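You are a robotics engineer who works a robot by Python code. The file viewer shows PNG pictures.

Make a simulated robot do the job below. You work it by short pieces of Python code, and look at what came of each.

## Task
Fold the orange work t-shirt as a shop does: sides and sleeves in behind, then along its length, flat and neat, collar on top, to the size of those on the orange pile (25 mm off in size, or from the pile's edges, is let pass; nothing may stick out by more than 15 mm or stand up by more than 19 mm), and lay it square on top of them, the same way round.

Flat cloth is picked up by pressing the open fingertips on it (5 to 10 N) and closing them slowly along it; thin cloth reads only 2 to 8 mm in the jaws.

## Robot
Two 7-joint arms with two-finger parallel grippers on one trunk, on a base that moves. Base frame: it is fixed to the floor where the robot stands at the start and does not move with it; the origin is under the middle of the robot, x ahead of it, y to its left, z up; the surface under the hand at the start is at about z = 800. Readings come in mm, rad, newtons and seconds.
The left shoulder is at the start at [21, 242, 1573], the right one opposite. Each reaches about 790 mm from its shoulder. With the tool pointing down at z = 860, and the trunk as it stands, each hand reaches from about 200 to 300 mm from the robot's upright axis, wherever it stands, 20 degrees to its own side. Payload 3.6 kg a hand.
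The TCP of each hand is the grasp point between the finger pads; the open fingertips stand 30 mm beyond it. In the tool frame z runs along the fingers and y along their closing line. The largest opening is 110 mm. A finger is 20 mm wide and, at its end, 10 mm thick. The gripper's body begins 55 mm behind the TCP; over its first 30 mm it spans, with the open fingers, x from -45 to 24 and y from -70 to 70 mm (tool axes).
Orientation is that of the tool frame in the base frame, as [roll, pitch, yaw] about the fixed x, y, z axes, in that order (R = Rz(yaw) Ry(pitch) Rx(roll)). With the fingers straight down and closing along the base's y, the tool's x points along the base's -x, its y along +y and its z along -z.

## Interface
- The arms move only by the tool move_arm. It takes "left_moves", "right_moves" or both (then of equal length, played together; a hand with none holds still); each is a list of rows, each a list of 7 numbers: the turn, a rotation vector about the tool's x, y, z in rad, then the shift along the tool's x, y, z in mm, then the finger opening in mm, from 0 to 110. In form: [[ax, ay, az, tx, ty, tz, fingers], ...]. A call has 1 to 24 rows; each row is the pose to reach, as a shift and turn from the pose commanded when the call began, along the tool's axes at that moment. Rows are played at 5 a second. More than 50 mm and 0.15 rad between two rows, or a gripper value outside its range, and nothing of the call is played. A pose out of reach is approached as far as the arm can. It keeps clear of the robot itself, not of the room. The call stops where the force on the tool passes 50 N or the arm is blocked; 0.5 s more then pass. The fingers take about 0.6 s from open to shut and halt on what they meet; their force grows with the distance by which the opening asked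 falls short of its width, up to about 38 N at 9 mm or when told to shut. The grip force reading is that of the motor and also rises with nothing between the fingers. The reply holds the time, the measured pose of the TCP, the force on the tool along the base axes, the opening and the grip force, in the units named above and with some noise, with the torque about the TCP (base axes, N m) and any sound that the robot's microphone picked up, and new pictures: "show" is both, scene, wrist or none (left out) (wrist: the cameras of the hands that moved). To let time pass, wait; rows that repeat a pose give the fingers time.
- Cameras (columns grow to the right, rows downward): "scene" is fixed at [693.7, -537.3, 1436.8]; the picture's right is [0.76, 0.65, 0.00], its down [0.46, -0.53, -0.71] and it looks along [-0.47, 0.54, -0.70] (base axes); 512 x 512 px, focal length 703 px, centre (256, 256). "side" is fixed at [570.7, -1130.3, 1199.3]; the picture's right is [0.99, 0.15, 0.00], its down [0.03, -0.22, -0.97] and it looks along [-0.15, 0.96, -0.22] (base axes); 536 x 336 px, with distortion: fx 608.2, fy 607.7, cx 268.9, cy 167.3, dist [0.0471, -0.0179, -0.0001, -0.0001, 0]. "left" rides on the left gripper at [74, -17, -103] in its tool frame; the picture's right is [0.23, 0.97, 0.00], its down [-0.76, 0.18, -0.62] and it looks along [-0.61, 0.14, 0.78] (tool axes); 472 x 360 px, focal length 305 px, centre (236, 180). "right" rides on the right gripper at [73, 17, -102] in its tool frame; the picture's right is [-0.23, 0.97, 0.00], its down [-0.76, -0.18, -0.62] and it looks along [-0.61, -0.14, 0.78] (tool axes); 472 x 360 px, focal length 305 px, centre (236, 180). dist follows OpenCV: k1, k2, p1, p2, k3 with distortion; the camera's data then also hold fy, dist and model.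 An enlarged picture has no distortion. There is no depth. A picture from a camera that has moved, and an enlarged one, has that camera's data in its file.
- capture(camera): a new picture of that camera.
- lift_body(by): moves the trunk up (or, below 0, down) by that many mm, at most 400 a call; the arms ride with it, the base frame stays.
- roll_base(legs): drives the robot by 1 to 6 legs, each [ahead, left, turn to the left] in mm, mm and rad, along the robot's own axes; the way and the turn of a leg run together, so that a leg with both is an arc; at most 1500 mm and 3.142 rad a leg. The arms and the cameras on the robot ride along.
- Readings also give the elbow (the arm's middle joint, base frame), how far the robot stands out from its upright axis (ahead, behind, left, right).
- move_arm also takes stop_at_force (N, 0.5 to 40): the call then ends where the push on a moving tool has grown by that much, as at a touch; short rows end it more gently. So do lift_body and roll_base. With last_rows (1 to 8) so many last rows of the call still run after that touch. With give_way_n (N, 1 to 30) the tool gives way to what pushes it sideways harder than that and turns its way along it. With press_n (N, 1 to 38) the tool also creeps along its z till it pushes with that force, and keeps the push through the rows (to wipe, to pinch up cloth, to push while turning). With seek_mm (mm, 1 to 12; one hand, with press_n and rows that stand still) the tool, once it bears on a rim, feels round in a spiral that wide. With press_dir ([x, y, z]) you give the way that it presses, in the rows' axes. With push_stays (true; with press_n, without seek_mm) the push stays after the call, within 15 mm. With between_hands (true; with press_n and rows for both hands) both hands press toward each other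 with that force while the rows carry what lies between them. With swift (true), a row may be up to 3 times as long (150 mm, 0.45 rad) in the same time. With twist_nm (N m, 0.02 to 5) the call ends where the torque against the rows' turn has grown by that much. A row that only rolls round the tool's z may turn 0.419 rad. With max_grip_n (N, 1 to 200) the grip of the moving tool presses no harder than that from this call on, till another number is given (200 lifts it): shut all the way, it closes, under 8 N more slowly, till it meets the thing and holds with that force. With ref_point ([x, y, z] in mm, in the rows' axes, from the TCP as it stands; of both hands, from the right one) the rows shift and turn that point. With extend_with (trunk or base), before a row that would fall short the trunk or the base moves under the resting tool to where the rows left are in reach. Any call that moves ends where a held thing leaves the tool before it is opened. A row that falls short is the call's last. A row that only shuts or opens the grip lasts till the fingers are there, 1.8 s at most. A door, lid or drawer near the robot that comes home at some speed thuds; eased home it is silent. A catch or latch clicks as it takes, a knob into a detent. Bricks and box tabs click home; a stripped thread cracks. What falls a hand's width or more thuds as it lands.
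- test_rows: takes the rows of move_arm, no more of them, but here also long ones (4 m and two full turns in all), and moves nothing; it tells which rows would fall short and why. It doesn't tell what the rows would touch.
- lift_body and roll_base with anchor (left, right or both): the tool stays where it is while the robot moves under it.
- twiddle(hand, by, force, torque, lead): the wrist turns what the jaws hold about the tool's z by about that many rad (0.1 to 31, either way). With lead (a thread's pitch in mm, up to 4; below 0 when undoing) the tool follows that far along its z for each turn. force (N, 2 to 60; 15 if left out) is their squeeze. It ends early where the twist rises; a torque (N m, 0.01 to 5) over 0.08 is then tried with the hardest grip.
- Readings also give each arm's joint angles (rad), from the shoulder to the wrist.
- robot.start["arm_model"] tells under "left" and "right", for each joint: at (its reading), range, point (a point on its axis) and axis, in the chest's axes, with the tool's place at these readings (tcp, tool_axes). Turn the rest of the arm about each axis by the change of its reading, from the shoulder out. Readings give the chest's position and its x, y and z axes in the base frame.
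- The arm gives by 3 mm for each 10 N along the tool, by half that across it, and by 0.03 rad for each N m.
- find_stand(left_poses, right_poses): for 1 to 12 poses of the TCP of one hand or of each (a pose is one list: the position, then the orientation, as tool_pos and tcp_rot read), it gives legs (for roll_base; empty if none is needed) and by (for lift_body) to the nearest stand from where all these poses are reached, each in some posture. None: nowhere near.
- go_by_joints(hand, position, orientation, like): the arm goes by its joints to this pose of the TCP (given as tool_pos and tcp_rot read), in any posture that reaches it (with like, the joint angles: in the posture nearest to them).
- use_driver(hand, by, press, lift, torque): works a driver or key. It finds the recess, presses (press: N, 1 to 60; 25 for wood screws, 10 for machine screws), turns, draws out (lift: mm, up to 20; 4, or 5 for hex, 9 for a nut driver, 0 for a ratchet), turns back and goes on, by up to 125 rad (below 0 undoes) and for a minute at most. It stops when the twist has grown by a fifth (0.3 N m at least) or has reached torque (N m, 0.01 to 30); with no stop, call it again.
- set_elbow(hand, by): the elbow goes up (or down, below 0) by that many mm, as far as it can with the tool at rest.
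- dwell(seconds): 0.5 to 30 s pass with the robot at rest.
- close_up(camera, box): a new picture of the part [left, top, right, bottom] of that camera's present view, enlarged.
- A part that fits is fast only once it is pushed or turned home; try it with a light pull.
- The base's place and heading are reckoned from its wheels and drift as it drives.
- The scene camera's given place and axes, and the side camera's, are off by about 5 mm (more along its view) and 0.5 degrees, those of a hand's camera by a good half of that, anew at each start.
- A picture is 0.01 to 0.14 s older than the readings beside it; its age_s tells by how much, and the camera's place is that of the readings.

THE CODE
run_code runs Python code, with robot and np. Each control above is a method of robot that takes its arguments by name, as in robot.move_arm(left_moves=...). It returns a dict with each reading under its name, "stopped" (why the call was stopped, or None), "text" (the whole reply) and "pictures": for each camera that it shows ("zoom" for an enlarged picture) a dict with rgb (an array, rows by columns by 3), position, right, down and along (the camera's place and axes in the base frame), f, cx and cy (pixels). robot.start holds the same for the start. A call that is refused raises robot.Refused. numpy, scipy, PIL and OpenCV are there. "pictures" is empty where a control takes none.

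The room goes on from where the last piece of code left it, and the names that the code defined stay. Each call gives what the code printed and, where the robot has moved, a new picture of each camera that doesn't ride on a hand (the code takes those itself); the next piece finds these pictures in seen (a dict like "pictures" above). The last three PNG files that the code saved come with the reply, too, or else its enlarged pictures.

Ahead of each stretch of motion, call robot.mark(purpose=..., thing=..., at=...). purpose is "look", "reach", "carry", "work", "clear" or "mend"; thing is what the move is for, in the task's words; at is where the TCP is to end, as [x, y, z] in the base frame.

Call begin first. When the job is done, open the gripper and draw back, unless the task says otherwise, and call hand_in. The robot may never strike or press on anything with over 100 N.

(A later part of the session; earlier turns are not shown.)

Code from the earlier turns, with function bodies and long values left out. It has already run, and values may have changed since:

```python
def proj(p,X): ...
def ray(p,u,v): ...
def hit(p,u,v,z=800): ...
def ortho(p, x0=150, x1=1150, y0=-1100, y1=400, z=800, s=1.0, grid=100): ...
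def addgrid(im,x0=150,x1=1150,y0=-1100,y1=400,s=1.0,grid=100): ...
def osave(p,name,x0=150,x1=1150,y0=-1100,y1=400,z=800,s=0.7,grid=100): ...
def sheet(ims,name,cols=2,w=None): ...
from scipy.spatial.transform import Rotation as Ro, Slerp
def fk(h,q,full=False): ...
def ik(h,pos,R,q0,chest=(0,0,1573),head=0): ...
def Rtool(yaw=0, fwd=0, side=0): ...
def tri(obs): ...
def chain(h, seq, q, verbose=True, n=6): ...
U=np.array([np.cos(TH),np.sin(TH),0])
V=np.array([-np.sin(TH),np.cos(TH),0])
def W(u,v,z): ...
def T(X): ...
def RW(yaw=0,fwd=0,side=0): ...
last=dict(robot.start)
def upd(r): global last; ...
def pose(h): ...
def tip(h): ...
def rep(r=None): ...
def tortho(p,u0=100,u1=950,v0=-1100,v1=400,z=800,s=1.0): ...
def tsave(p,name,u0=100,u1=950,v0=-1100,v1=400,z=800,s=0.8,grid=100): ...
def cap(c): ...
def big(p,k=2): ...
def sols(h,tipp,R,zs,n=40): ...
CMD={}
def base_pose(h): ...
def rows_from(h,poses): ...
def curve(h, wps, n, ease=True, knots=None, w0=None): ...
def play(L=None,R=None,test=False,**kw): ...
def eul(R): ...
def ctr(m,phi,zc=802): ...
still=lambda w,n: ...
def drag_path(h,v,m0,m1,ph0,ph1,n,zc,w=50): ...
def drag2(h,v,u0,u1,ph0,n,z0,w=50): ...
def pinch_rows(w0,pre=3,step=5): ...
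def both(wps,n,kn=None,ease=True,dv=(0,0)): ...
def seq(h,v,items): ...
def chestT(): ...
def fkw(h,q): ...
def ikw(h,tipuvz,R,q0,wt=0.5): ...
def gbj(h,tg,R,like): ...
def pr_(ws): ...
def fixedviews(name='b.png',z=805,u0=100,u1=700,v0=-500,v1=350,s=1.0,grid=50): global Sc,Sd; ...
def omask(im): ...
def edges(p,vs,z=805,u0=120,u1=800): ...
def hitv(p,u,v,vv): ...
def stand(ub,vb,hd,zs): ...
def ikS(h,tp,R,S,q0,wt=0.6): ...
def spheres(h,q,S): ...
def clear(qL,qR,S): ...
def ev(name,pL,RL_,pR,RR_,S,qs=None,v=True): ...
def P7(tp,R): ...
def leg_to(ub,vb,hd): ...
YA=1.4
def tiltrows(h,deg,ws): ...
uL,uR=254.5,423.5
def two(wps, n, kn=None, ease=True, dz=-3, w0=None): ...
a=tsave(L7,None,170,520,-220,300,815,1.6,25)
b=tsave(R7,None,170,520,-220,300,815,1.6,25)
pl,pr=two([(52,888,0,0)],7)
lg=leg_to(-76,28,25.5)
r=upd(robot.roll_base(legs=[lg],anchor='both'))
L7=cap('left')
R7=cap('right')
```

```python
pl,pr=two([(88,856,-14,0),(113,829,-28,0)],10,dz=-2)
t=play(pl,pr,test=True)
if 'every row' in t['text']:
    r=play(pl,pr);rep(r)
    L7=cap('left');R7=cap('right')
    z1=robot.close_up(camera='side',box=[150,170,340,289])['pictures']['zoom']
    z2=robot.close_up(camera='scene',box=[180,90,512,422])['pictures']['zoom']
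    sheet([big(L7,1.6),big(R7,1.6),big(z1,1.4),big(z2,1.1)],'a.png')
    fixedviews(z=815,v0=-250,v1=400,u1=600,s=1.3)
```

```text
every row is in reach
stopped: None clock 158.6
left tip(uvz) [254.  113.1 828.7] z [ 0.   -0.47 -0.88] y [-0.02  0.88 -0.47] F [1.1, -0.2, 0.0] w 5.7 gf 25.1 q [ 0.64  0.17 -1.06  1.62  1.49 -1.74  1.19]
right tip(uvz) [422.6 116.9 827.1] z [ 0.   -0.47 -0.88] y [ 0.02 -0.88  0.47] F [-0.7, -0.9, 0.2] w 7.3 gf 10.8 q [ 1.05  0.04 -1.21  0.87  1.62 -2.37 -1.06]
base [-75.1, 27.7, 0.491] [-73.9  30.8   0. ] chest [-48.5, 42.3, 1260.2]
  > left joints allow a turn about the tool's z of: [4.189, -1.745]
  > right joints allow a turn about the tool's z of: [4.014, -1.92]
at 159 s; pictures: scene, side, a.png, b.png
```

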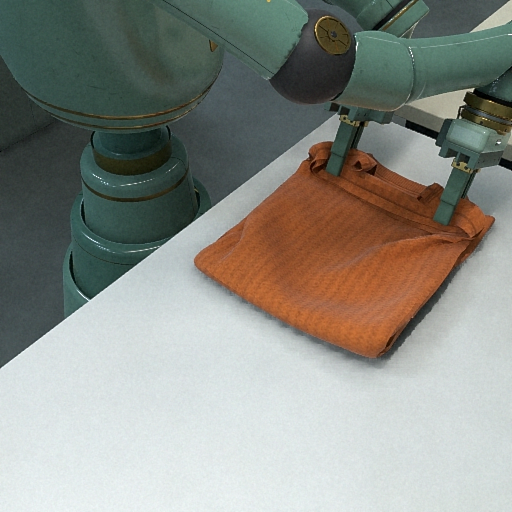

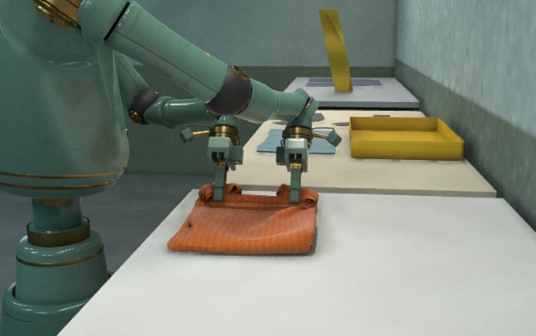

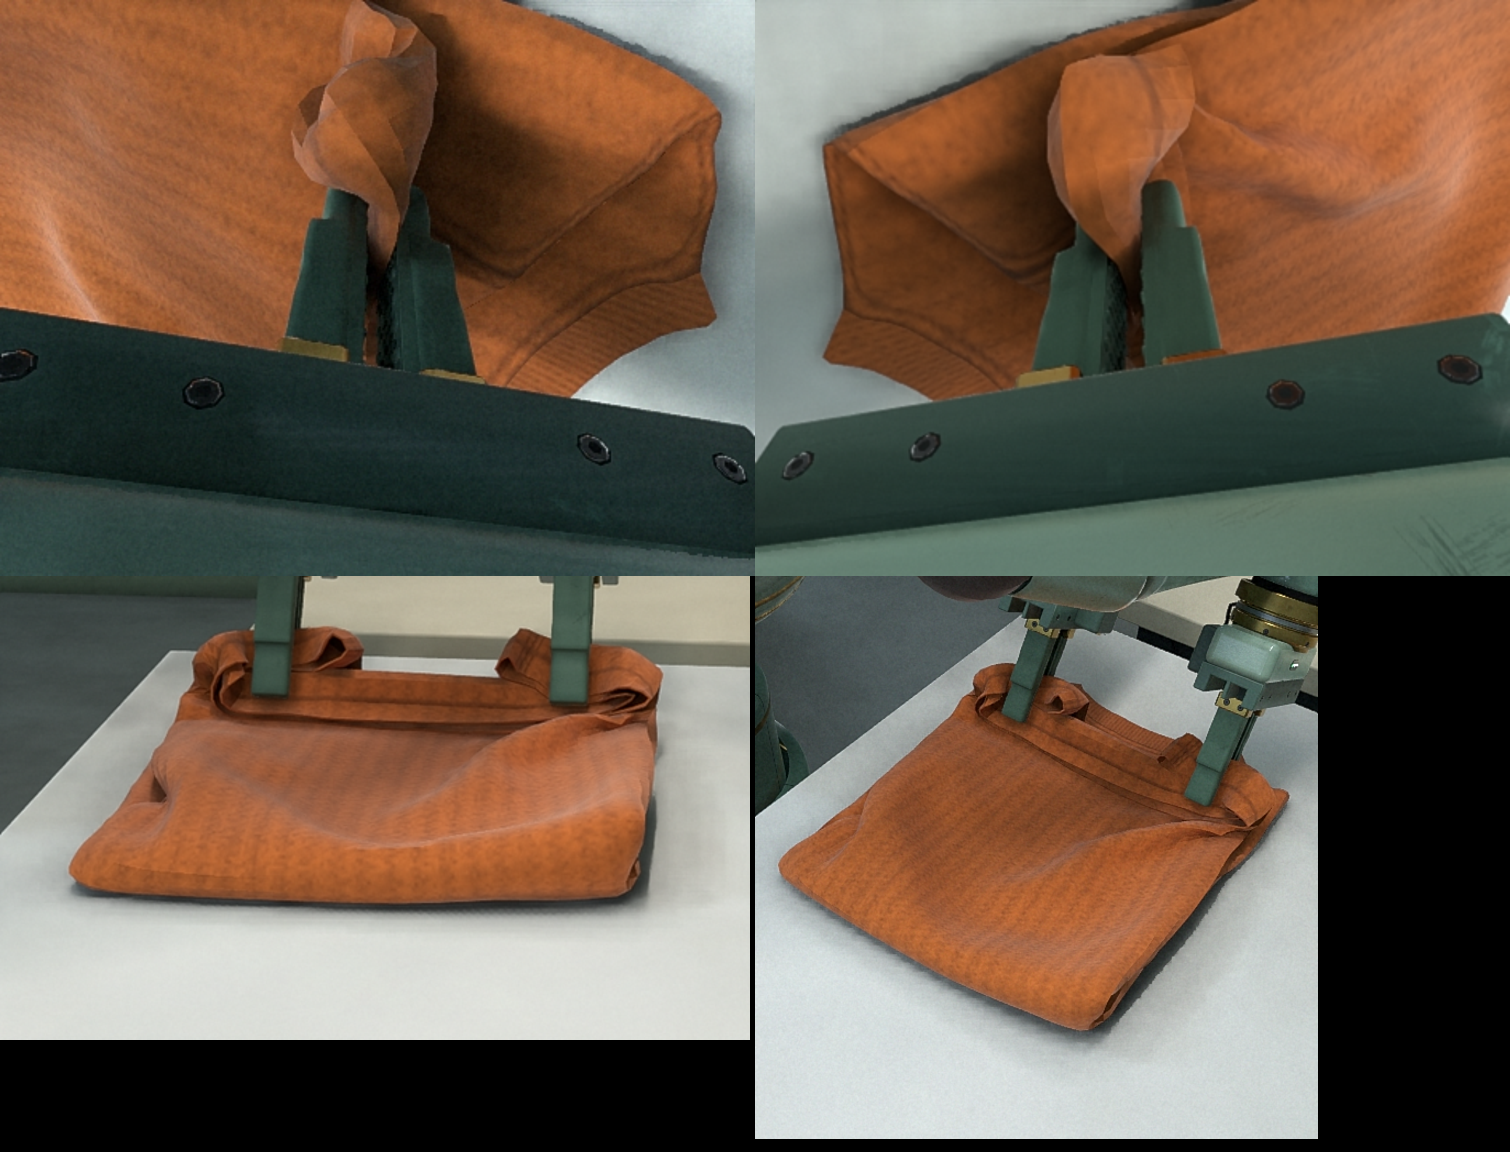

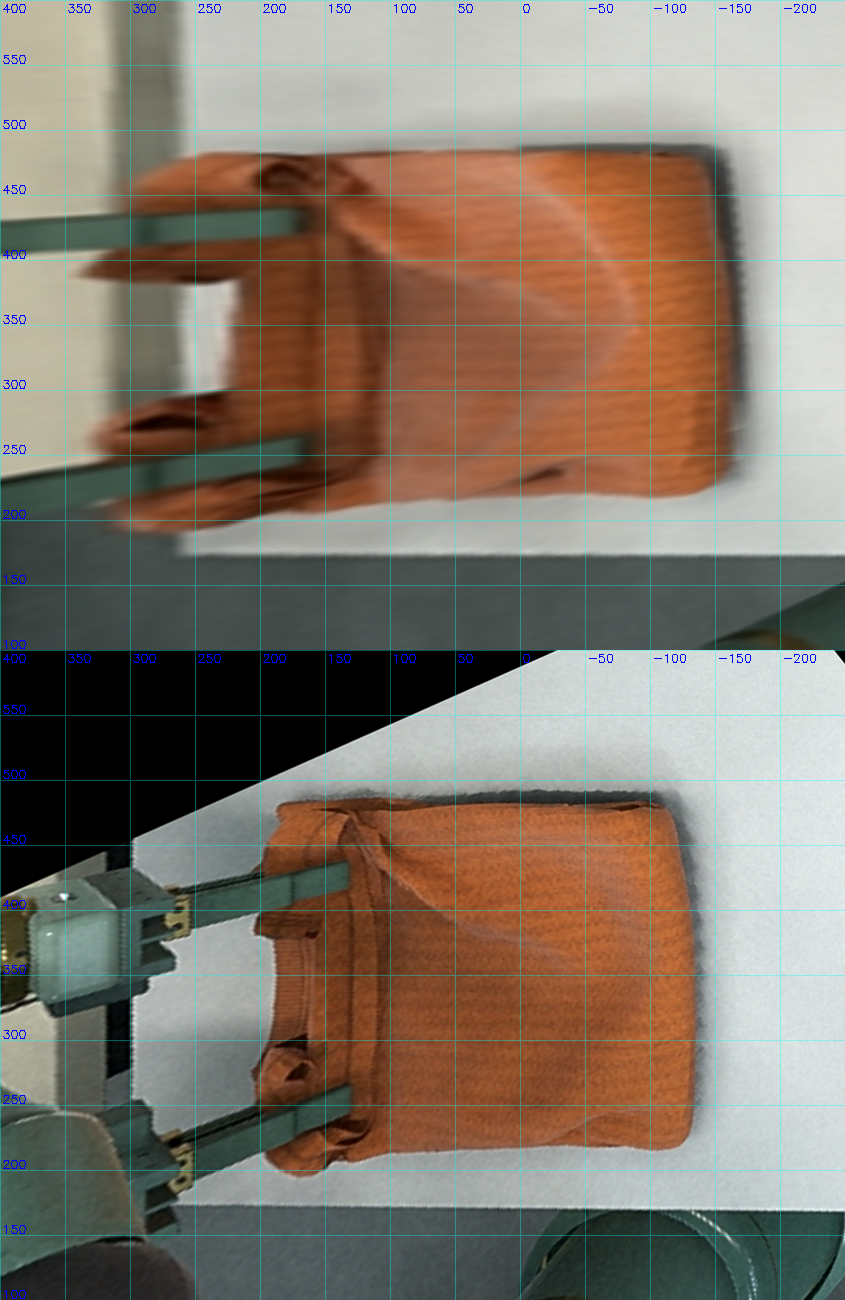

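```python
uL,uR=255.5,423.5
wp=[(113,829,-28,30),(116,830,-22,40),(120,830,-14,50),(124,829,-6,58),(128,827,2,60),(134,826,8,60),(146,826,12,60),(160,826,12,60),(175,826,12,60),(190,826,12,60),(205,826,12,60),(220,825,12,60),(235,825,12,60),(244,830,12,60),(248,845,10,60),(245,865,6,60)]
pl=[(W(uL-0.015*(v-35),v,z),RW(YA,0,sd),w) for v,z,sd,w in wp]
pr=[(W(uR-0.015*(v-35),v+4,z-2),RW(180+YA,0,sd),w) for v,z,sd,w in wp]
t=play(pl,pr,test=True)
if 'every row' in t['text']:
    robot.mark(purpose='work',thing='orange work t-shirt: let go of the hem and smooth it flat',at=[float(x) for x in W(252,242,895)])
    r=play(pl,pr);rep(r)
    L7=cap('left');R7=cap('right')
    z1=robot.close_up(camera='side',box=[150,170,340,289])['pictures']['zoom']
    z2=robot.close_up(camera='scene',box=[180,90,512,422])['pictures']['zoom']
    sheet([big(L7,1.6),big(R7,1.6),big(z1,1.4),big(z2,1.1)],'a.png')
    fixedviews(z=815,v0=-250,v1=400,u1=600,s=1.3)
```

```text
every row is in reach
stopped: None clock 162.9
left tip(uvz) [252.6 245.8 865.2] z [ 0.    0.11 -0.99] y [-0.03  0.99  0.11] F [-0.1, 0.3, -0.2] w 60.5 gf 0.1 q [ 0.9   0.27 -1.25  1.77  1.63 -2.31  1.71]
right tip(uvz) [420.8 249.2 862.5] z [ 0.   0.1 -1. ] y [ 0.03 -0.99 -0.1 ] F [0.1, -0.4, 0.0] w 58.4 gf 0.1 q [ 1.03  0.04 -1.    1.04  1.39 -1.86 -1.34]
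base [-75.1, 27.7, 0.491] [-73.9  30.8   0. ] chest [-48.3, 42.7, 1259.4]
  > left joints allow a turn about the tool's z of: [4.712, -1.222]
  > right joints allow a turn about the tool's z of: [4.538, -1.571]
at 163 s; pictures: scene, side, a.png, b.png
```

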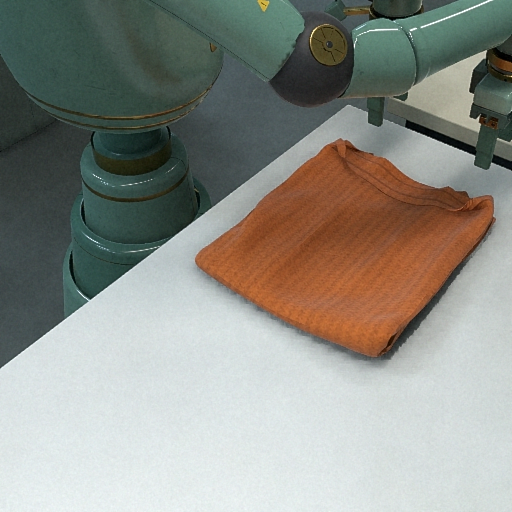

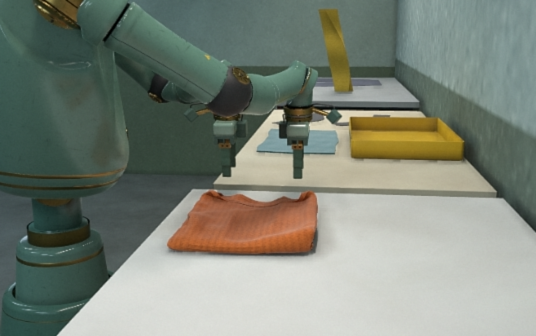

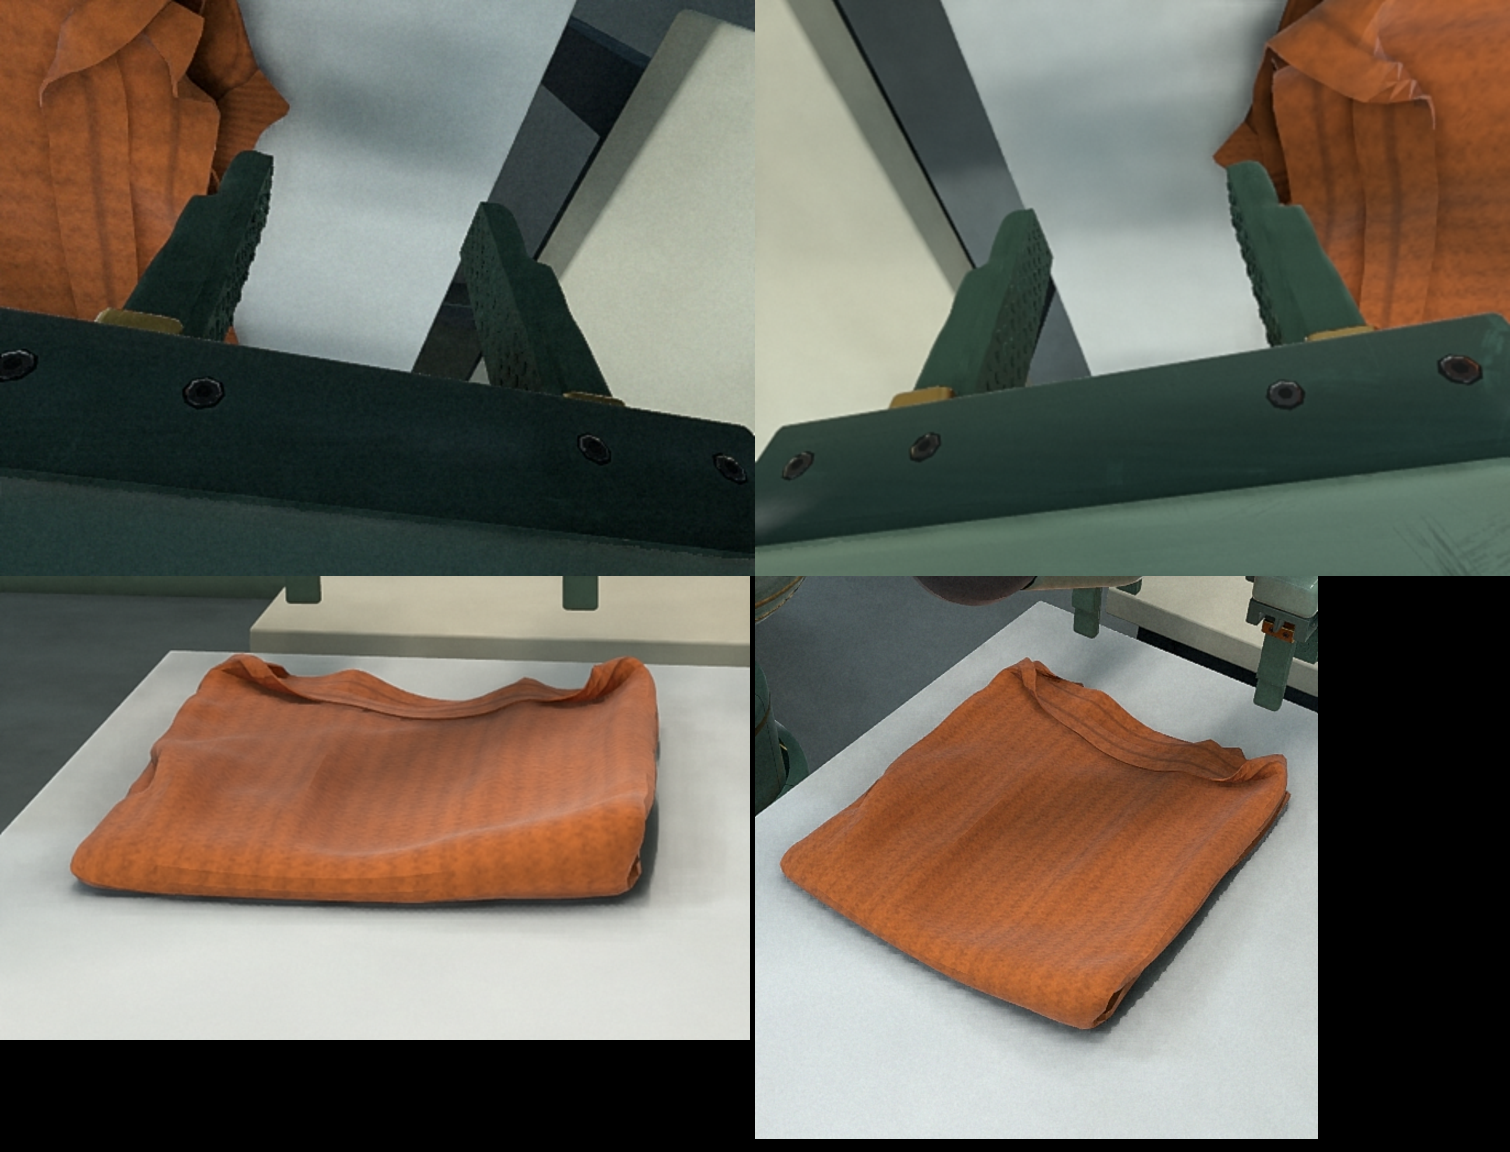

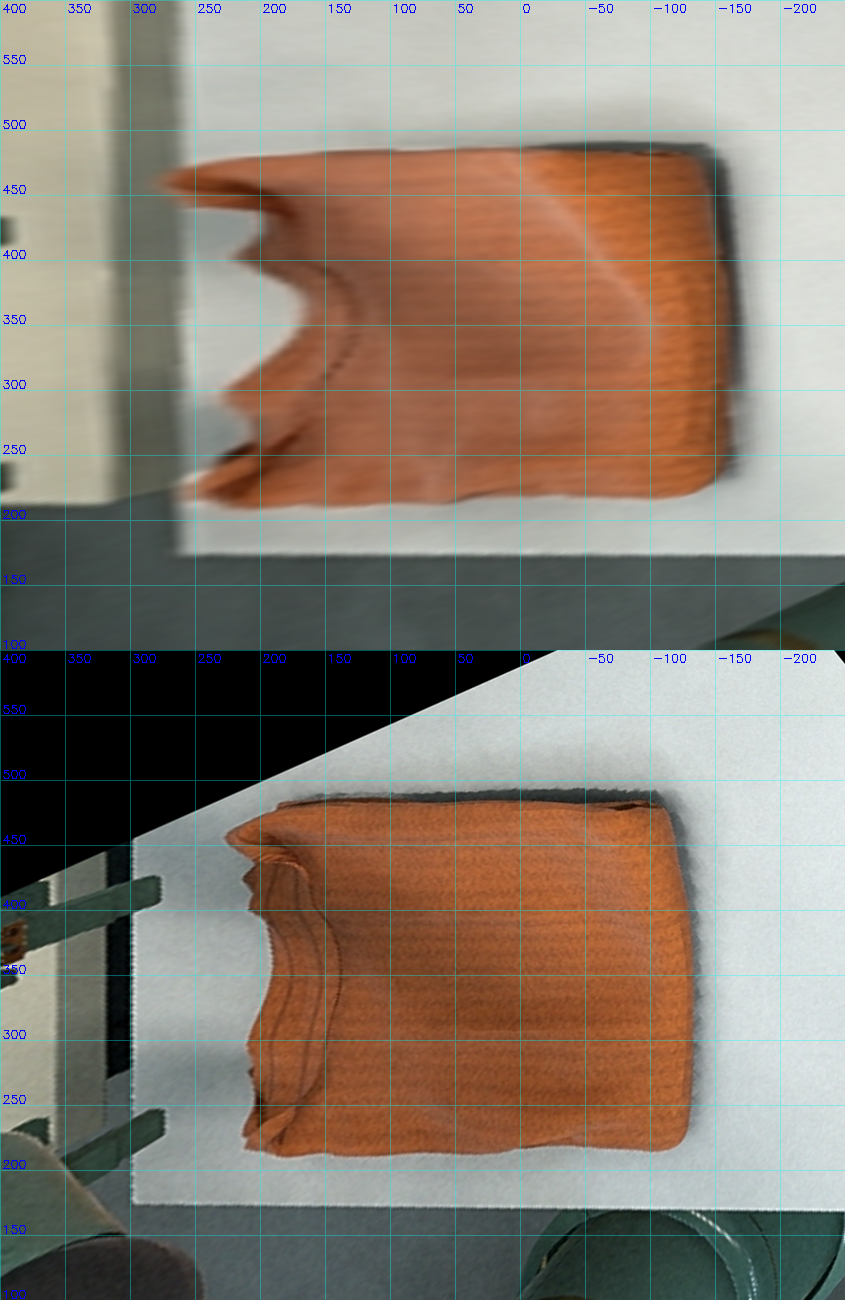

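```python
z1=robot.close_up(camera='scene',box=[315,120,415,220])['pictures']['zoom']
z2=robot.close_up(camera='scene',box=[410,150,510,250])['pictures']['zoom']
z3=robot.close_up(camera='left',box=[0,0,200,153])['pictures']['zoom']
z4=robot.close_up(camera='right',box=[272,0,472,153])['pictures']['zoom']
sheet([big(z1,1.3),big(z2,1.3),big(z3,1.6),big(z4,1.6)],'a.png')
a=tsave(L7,None,180,500,80,330,820,2.5,25);b=tsave(R7,None,180,500,80,330,820,2.5,25)
sheet([a,b],'b.png')
```

```text
at 163 s; pictures: a.png, b.png
```

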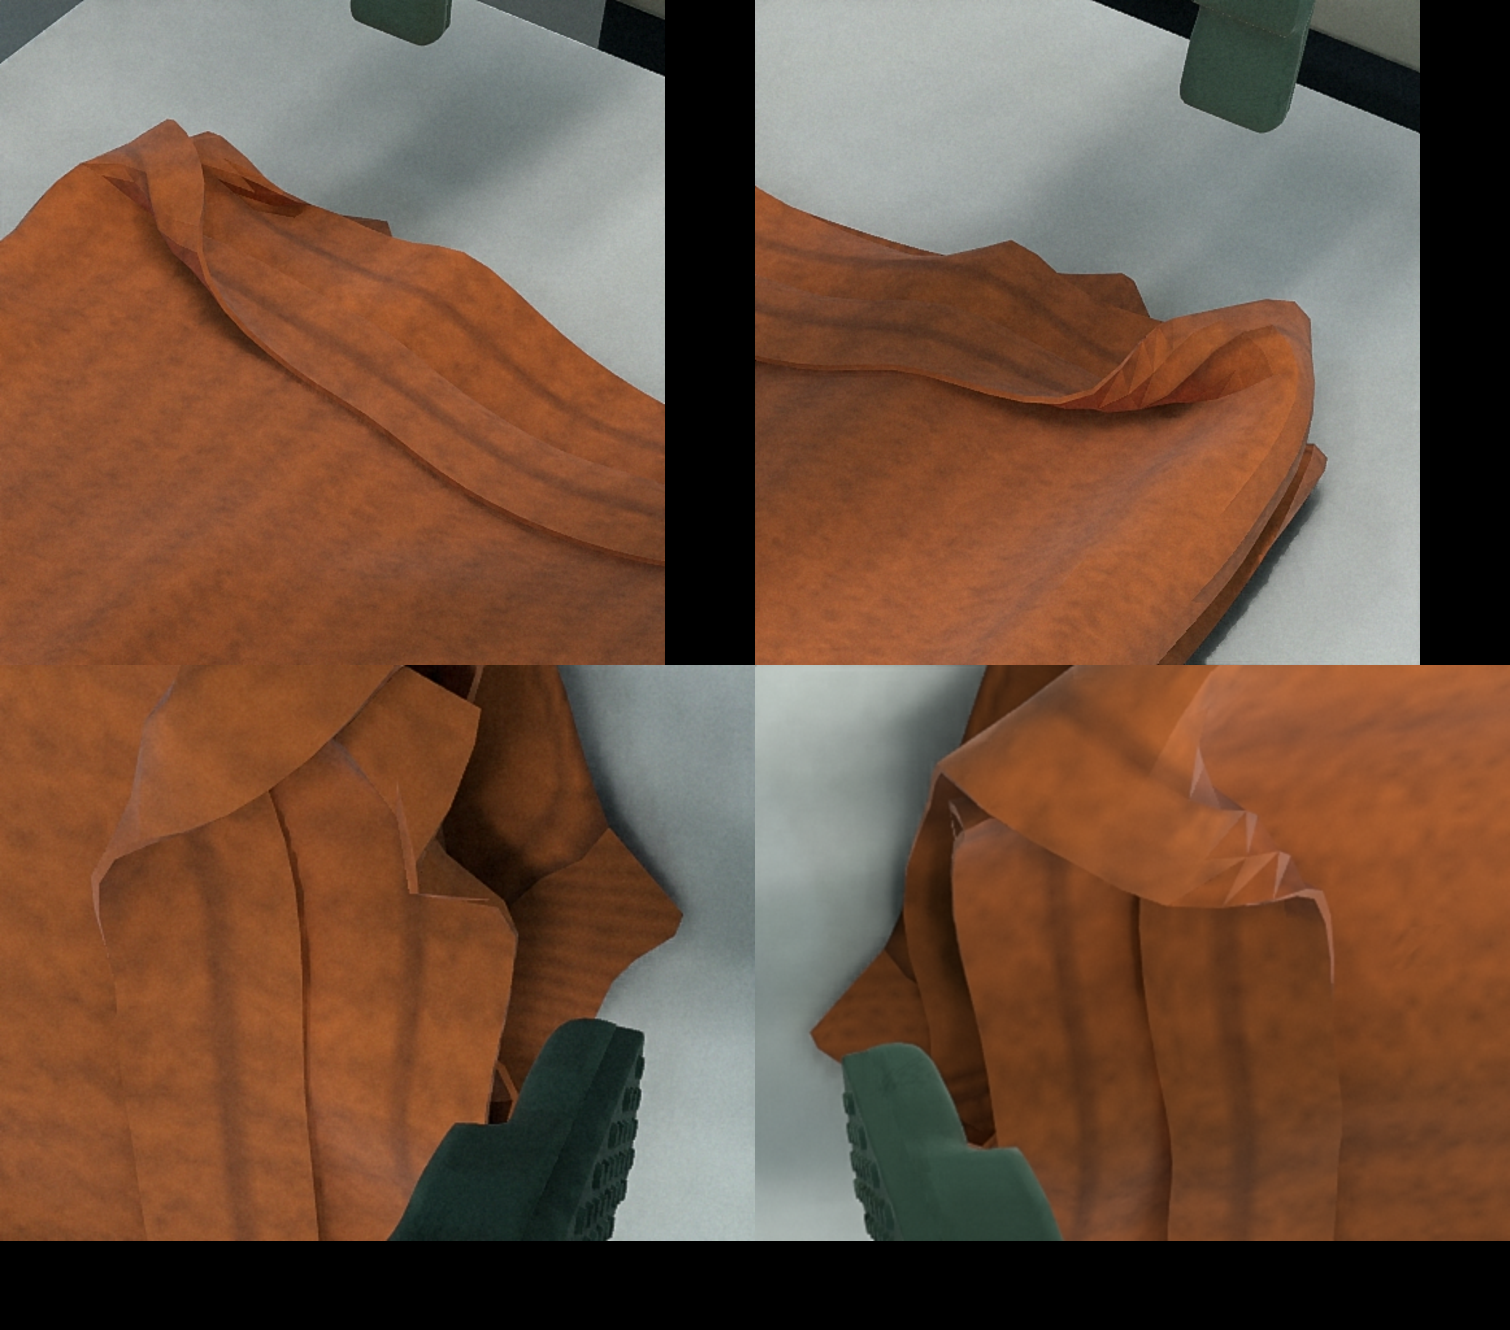

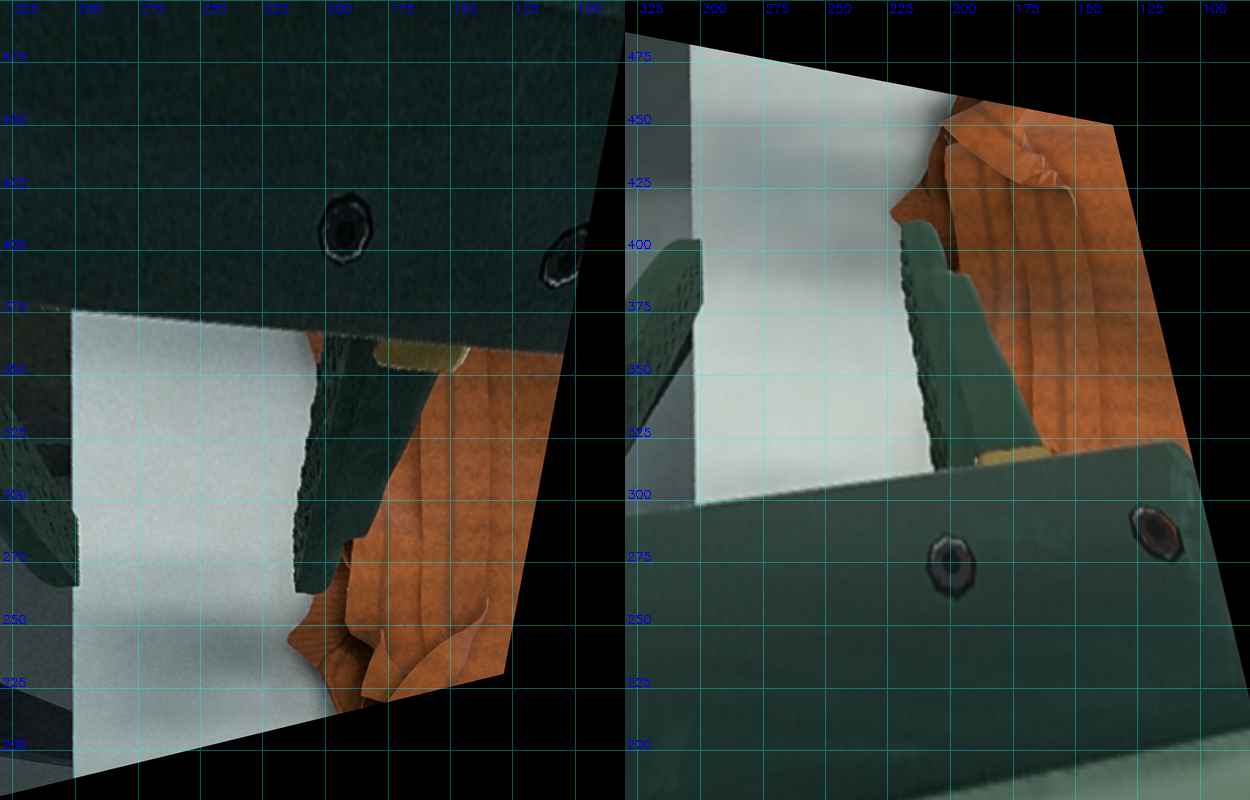

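```python
robot.mark(purpose='mend',thing='orange work t-shirt: smooth the turned-back hem',at=[float(x) for x in W(238,225,858)])
def pair(wps,n,ul,ur,kn=None,ease=True,dz=-2.5,dv=5,w0=None,ya=YA):
    pl=curve('left',[((ul,v,z),RW(ya,0,sd),w) for v,z,sd,w in wps],n,knots=kn,ease=ease,w0=w0)
    pr=curve('right',[((ur,v+dv,z+dz),RW(180+ya,0,sd),w) for v,z,sd,w in wps],n,knots=kn,ease=ease,w0=w0)
    return pl,pr
pl,pr=pair([(175,866,16,60),(132,848,20,60),(136,828,20,60),(160,827,20,60),(228,826,20,60),(240,834,20,60),(236,858,16,60)],24,238,438,kn=[.16,.30,.40,.50,.82,.90,1],ease=False,dv=8)
t=play(pl,pr,test=True)
if 'every row' in t['text']:
    r=play(pl,pr);rep(r)
    L7=cap('left');R7=cap('right')
    z1=robot.close_up(camera='side',box=[150,170,340,289])['pictures']['zoom']
    z2=robot.close_up(camera='scene',box=[302,90,512,300])['pictures']['zoom']
    sheet([big(L7,1.6),big(R7,1.6),big(z1,1.4),big(z2,1.2)],'a.png')
```

```text
every row is in reach
stopped: None clock 168.2
left tip(uvz) [238.2 236.3 857.2] z [-0.01  0.28 -0.96] y [-0.03  0.96  0.28] F [-0.1, 0.5, -0.2] w 59.4 gf 0.2 q [ 1.04  0.21 -1.52  1.75  1.69 -2.33  1.93]
right tip(uvz) [438.7 243.7 855.3] z [ 0.    0.27 -0.96] y [ 0.03 -0.96 -0.27] F [-0.2, -0.2, -0.2] w 58.4 gf 0.0 q [ 0.94  0.14 -0.92  1.14  1.33 -1.67 -1.5 ]
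base [-75.1, 27.7, 0.491] [-73.9  30.8   0. ] chest [-48.4, 42.5, 1259.7]
  > left joints allow a turn about the tool's z of: [4.887, -1.047]
  > right joints allow a turn about the tool's z of: [4.712, -1.396]
at 168 s; pictures: scene, side, a.png
```

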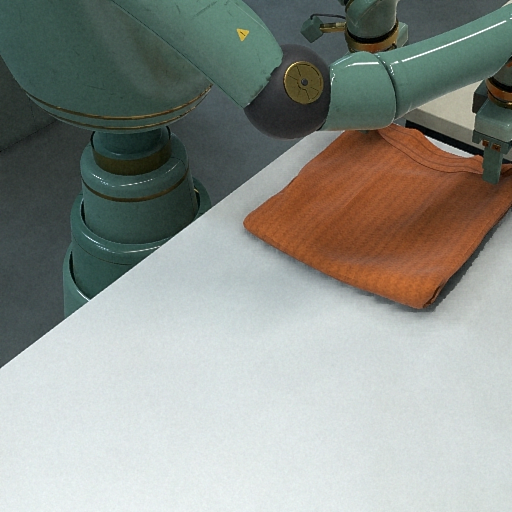

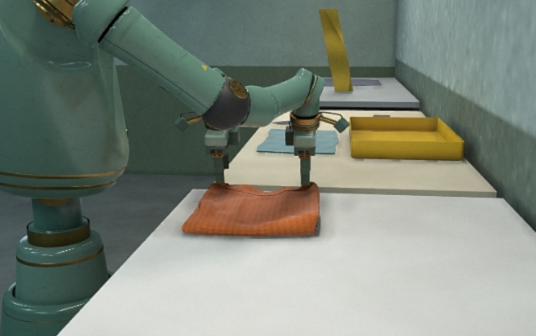

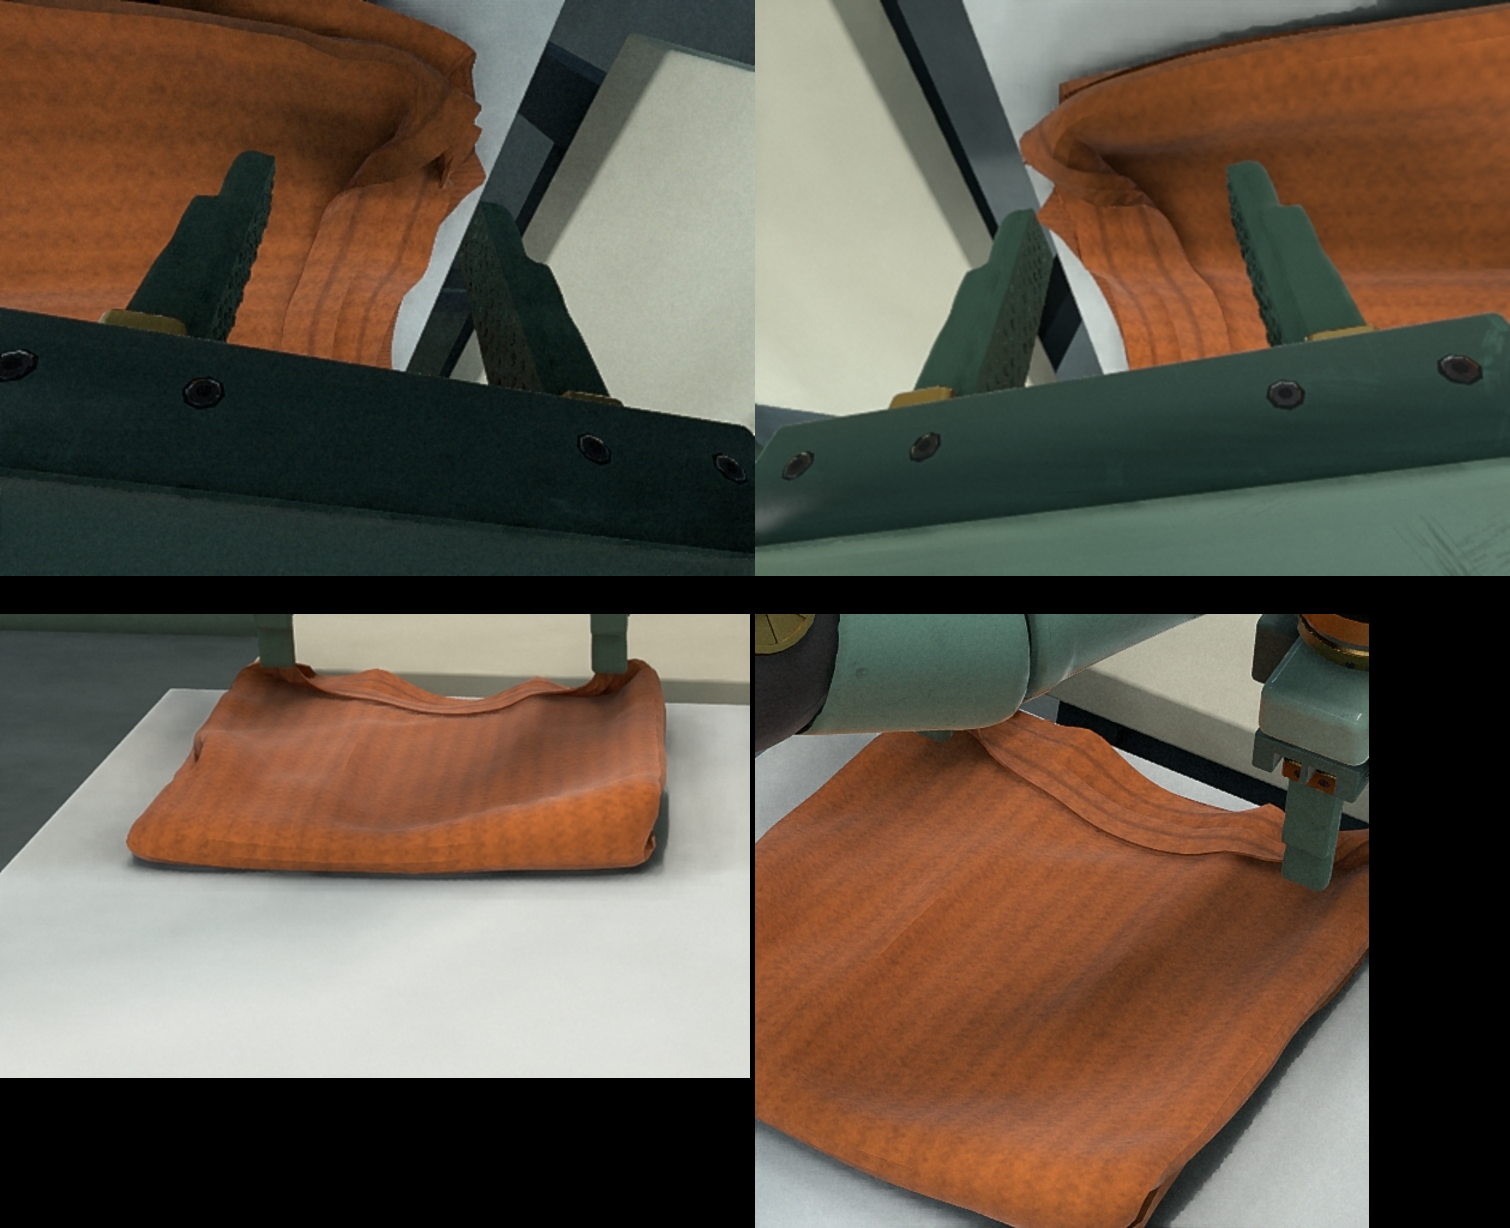

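```python
a=tsave(L7,None,180,500,150,400,817,2.5,25);b=tsave(R7,None,180,500,150,400,817,2.5,25)
sheet([a,b],'b.png')
fixedviews('c.png',z=815,v0=-150,v1=400,u1=600,s=1.3)
```

```text
at 168 s; pictures: b.png, c.png
```

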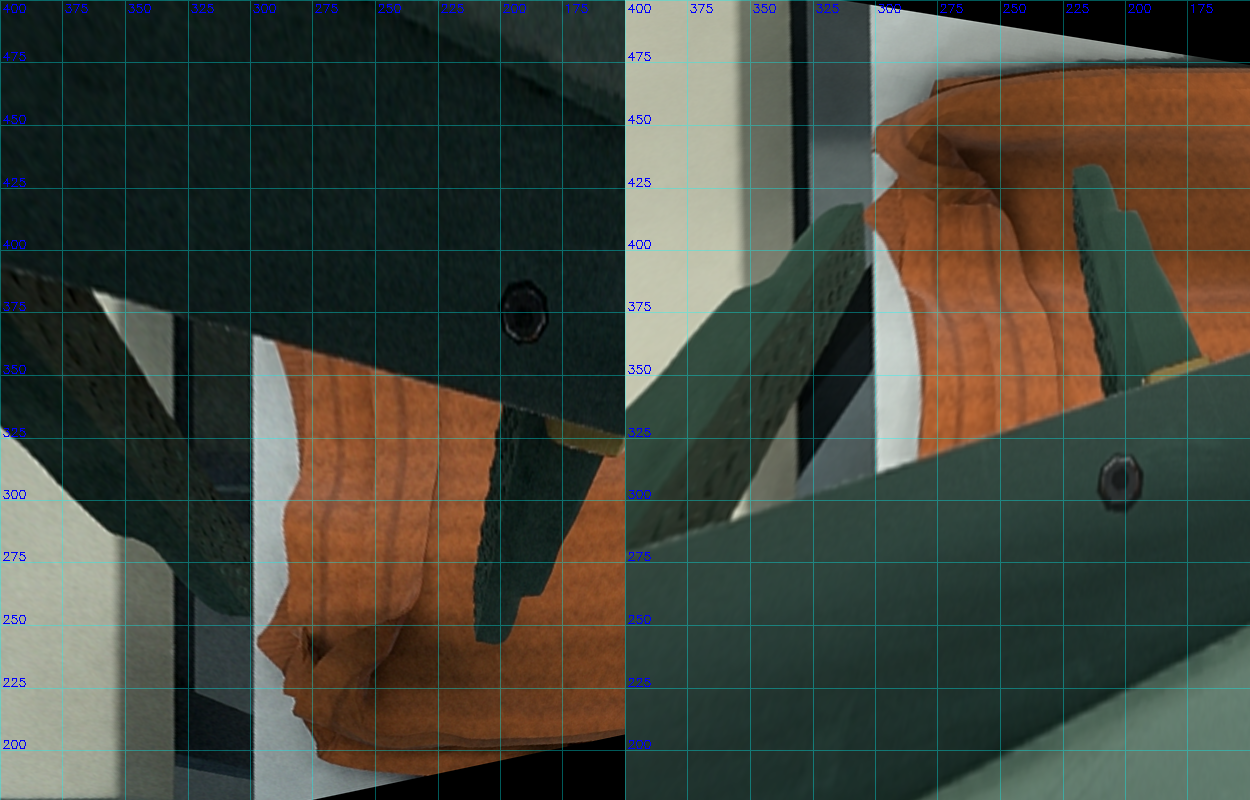

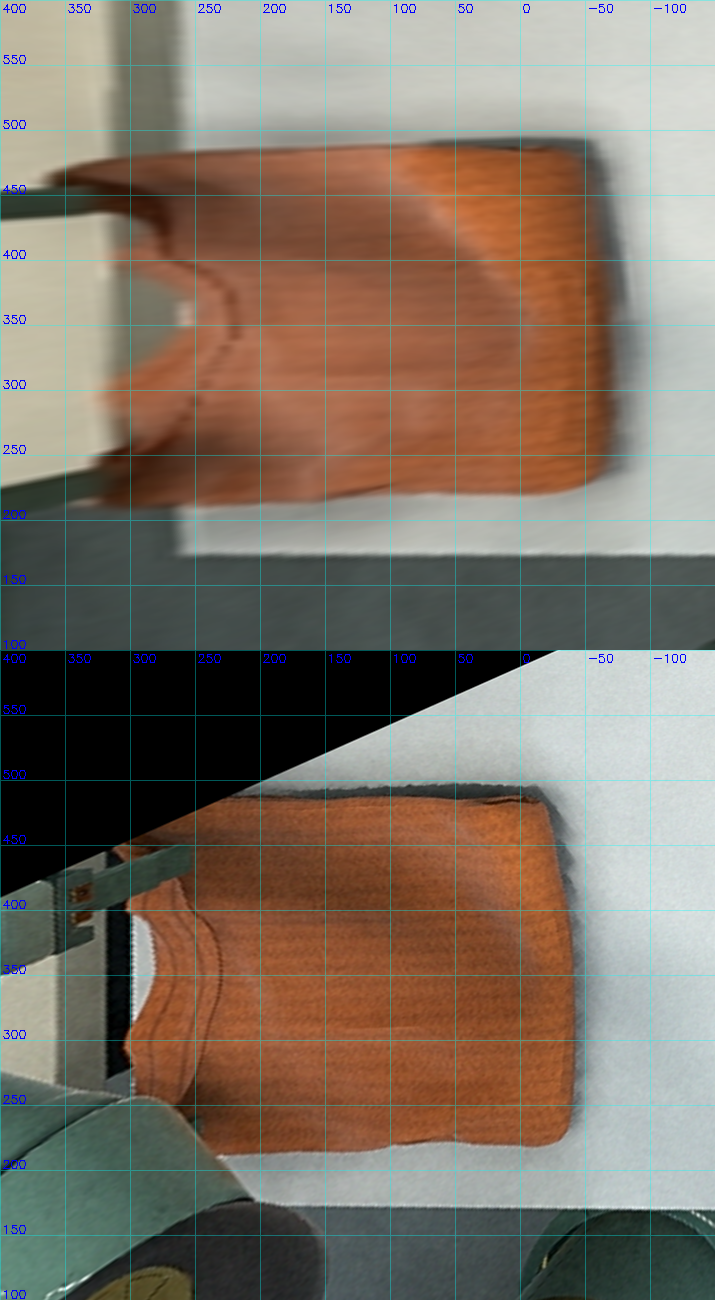

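```python
RLh=RW(YA,2,0);RRh=RW(180+YA,-2,0)
pl=curve('left',[((252,234,840),RW(YA,1,5),17),((258,232.5,816),RLh,17)],7,w0=40)
pr=curve('right',[((416,244,838),RW(180+YA,-1,5),17),((409,244.5,814),RRh,17)],7,w0=40)
t=play(pl,pr,test=True)
if 'every row' in t['text']:
    r=play(pl,pr)
    CMD.clear()
    r=upd(robot.move_arm(left_moves=still(17,7),right_moves=still(17,7),press_n=7,push_stays=True));rep(r)
    for h in('left','right'):
        F=T(last[h+'_contact_force']);M=T(last[h+'_wrist_torque']);print(h,F,M,'cop dv %.0f'%((M[0]-0.03*F[1])/F[2]*1000))
    L7=cap('left');R7=cap('right')
    sheet([big(L7,1.6),big(R7,1.6)],'a.png')
```

```text
every row is in reach
stopped: None clock 171.9
left tip(uvz) [258.4 232.5 810.6] z [ 0.03  0.   -1.  ] y [-0.03  1.    0.  ] F [-0.7, 1.2, 6.0] w 16.8 gf 0.0 q [ 0.84  0.29 -1.3   1.65  1.4  -1.94  1.44]
right tip(uvz) [409.  244.5 807.4] z [-0.03 -0.   -1.  ] y [ 0.02 -1.    0.  ] F [0.8, -2.0, 8.2] w 16.8 gf 0.1 q [ 1.02 -0.09 -1.03  0.74  1.29 -1.76 -1.47]
base [-75.1, 27.7, 0.491] [-73.9  30.8   0. ] chest [-49.2, 42.0, 1260.0]
  > left joints allow a turn about the tool's z of: [4.363, -1.571]
  > right joints allow a turn about the tool's z of: [4.712, -1.396]
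left [-0.65  1.23  6.  ] [ 0.03  0.05 -0.01] cop dv -1
right [ 0.72 -2.03  8.2 ] [ 0.03 -0.1   0.01] cop dv 11
at 172 s; pictures: scene, side, a.png
```

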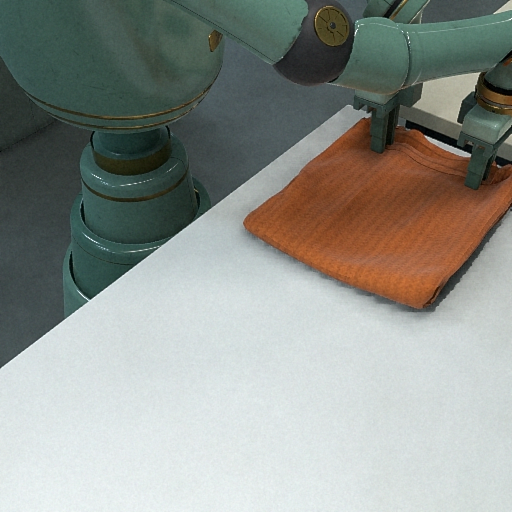

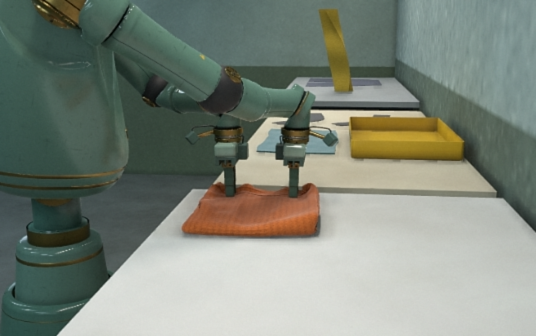

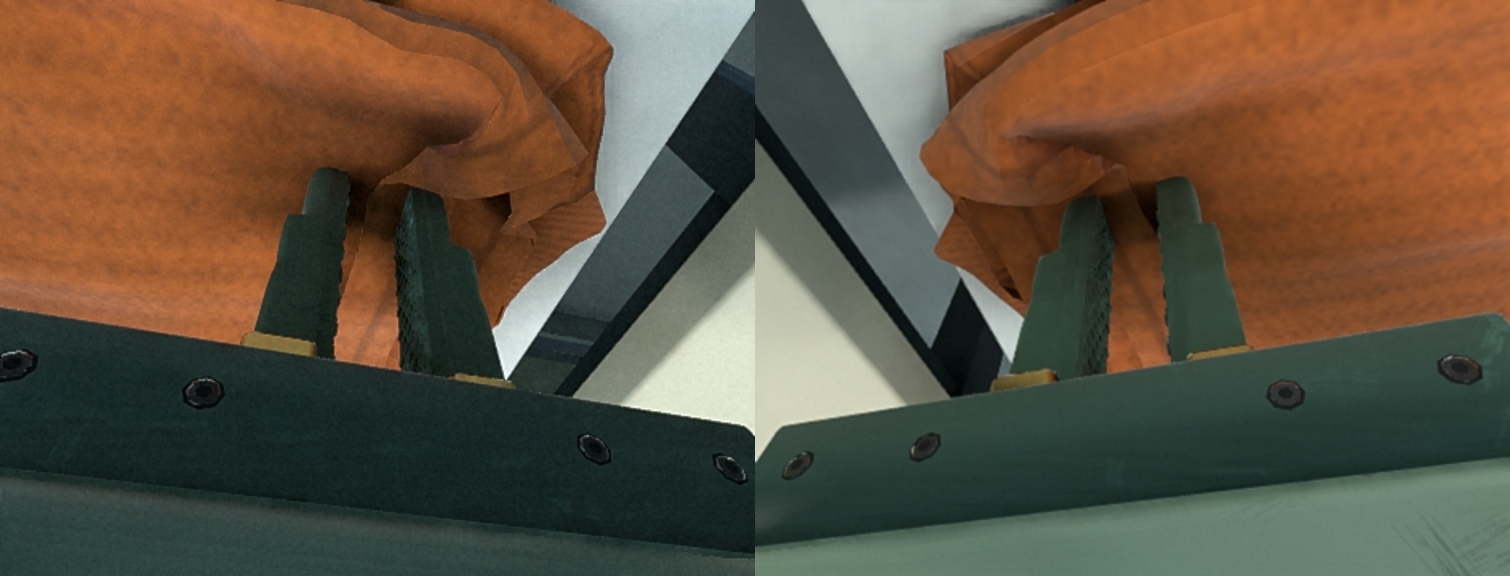

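```python
CMD.clear()
def spread(h,deg,w0,w1,n,pre=2):
    p,R=base_pose(h);tp=p+30*R[:,2];out=[]
    for k in range(-pre+1,n+1):
        s=max(k,0)/n;w=w0+(w1-w0)*s
        out.append((tp+V*(w-w0)/2,Ro.from_rotvec(U*np.radians(deg*(1-0.8*s))).as_matrix()@R,w))
    return out
pl=spread('left',1.0,17,69,13);pr=spread('right',2.2,17,69,13)
r=play(pl,pr,press_n=7,push_stays=True);rep(r)
for h in('left','right'):
    F=T(last[h+'_contact_force']);M=T(last[h+'_wrist_torque']);print(h,F,M,'cop dv %.0f'%((M[0]-0.03*F[1])/F[2]*1000))
L7=cap('left');R7=cap('right')
z1=robot.close_up(camera='side',box=[170,160,340,267])['pictures']['zoom']
z2=robot.close_up(camera='scene',box=[332,70,512,250])['pictures']['zoom']
sheet([big(L7,1.6),big(R7,1.6),big(z1,1.4),big(z2,1.2)],'a.png')
```

```text
stopped: None clock 175.5
left tip(uvz) [258.4 256.6 808.8] z [ 0.03 -0.01 -1.  ] y [-0.02  1.   -0.01] F [1.1, -1.5, 6.3] w 69.3 gf 0.6 q [ 0.84  0.35 -1.27  1.66  1.41 -1.9   1.36]
right tip(uvz) [408.8 269.9 807.6] z [-0.03 -0.   -1.  ] y [ 0.02 -1.    0.  ] F [-0.3, -1.8, 5.4] w 68.9 gf 0.5 q [ 1.1  -0.24 -1.02  0.45  1.25 -1.62 -1.61]
base [-75.1, 27.7, 0.491] [-73.9  30.8   0. ] chest [-49.2, 41.7, 1259.9]
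  > left joints allow a turn about the tool's z of: [4.363, -2.094]
  > right joints allow a turn about the tool's z of: [4.712, -1.396]
left [ 1.04 -1.54  6.3 ] [-0.39  0.04  0.02] cop dv -54
right [-0.37 -1.79  5.4 ] [-0.2  -0.04 -0.02] cop dv -27
at 176 s; pictures: scene, side, a.png
```

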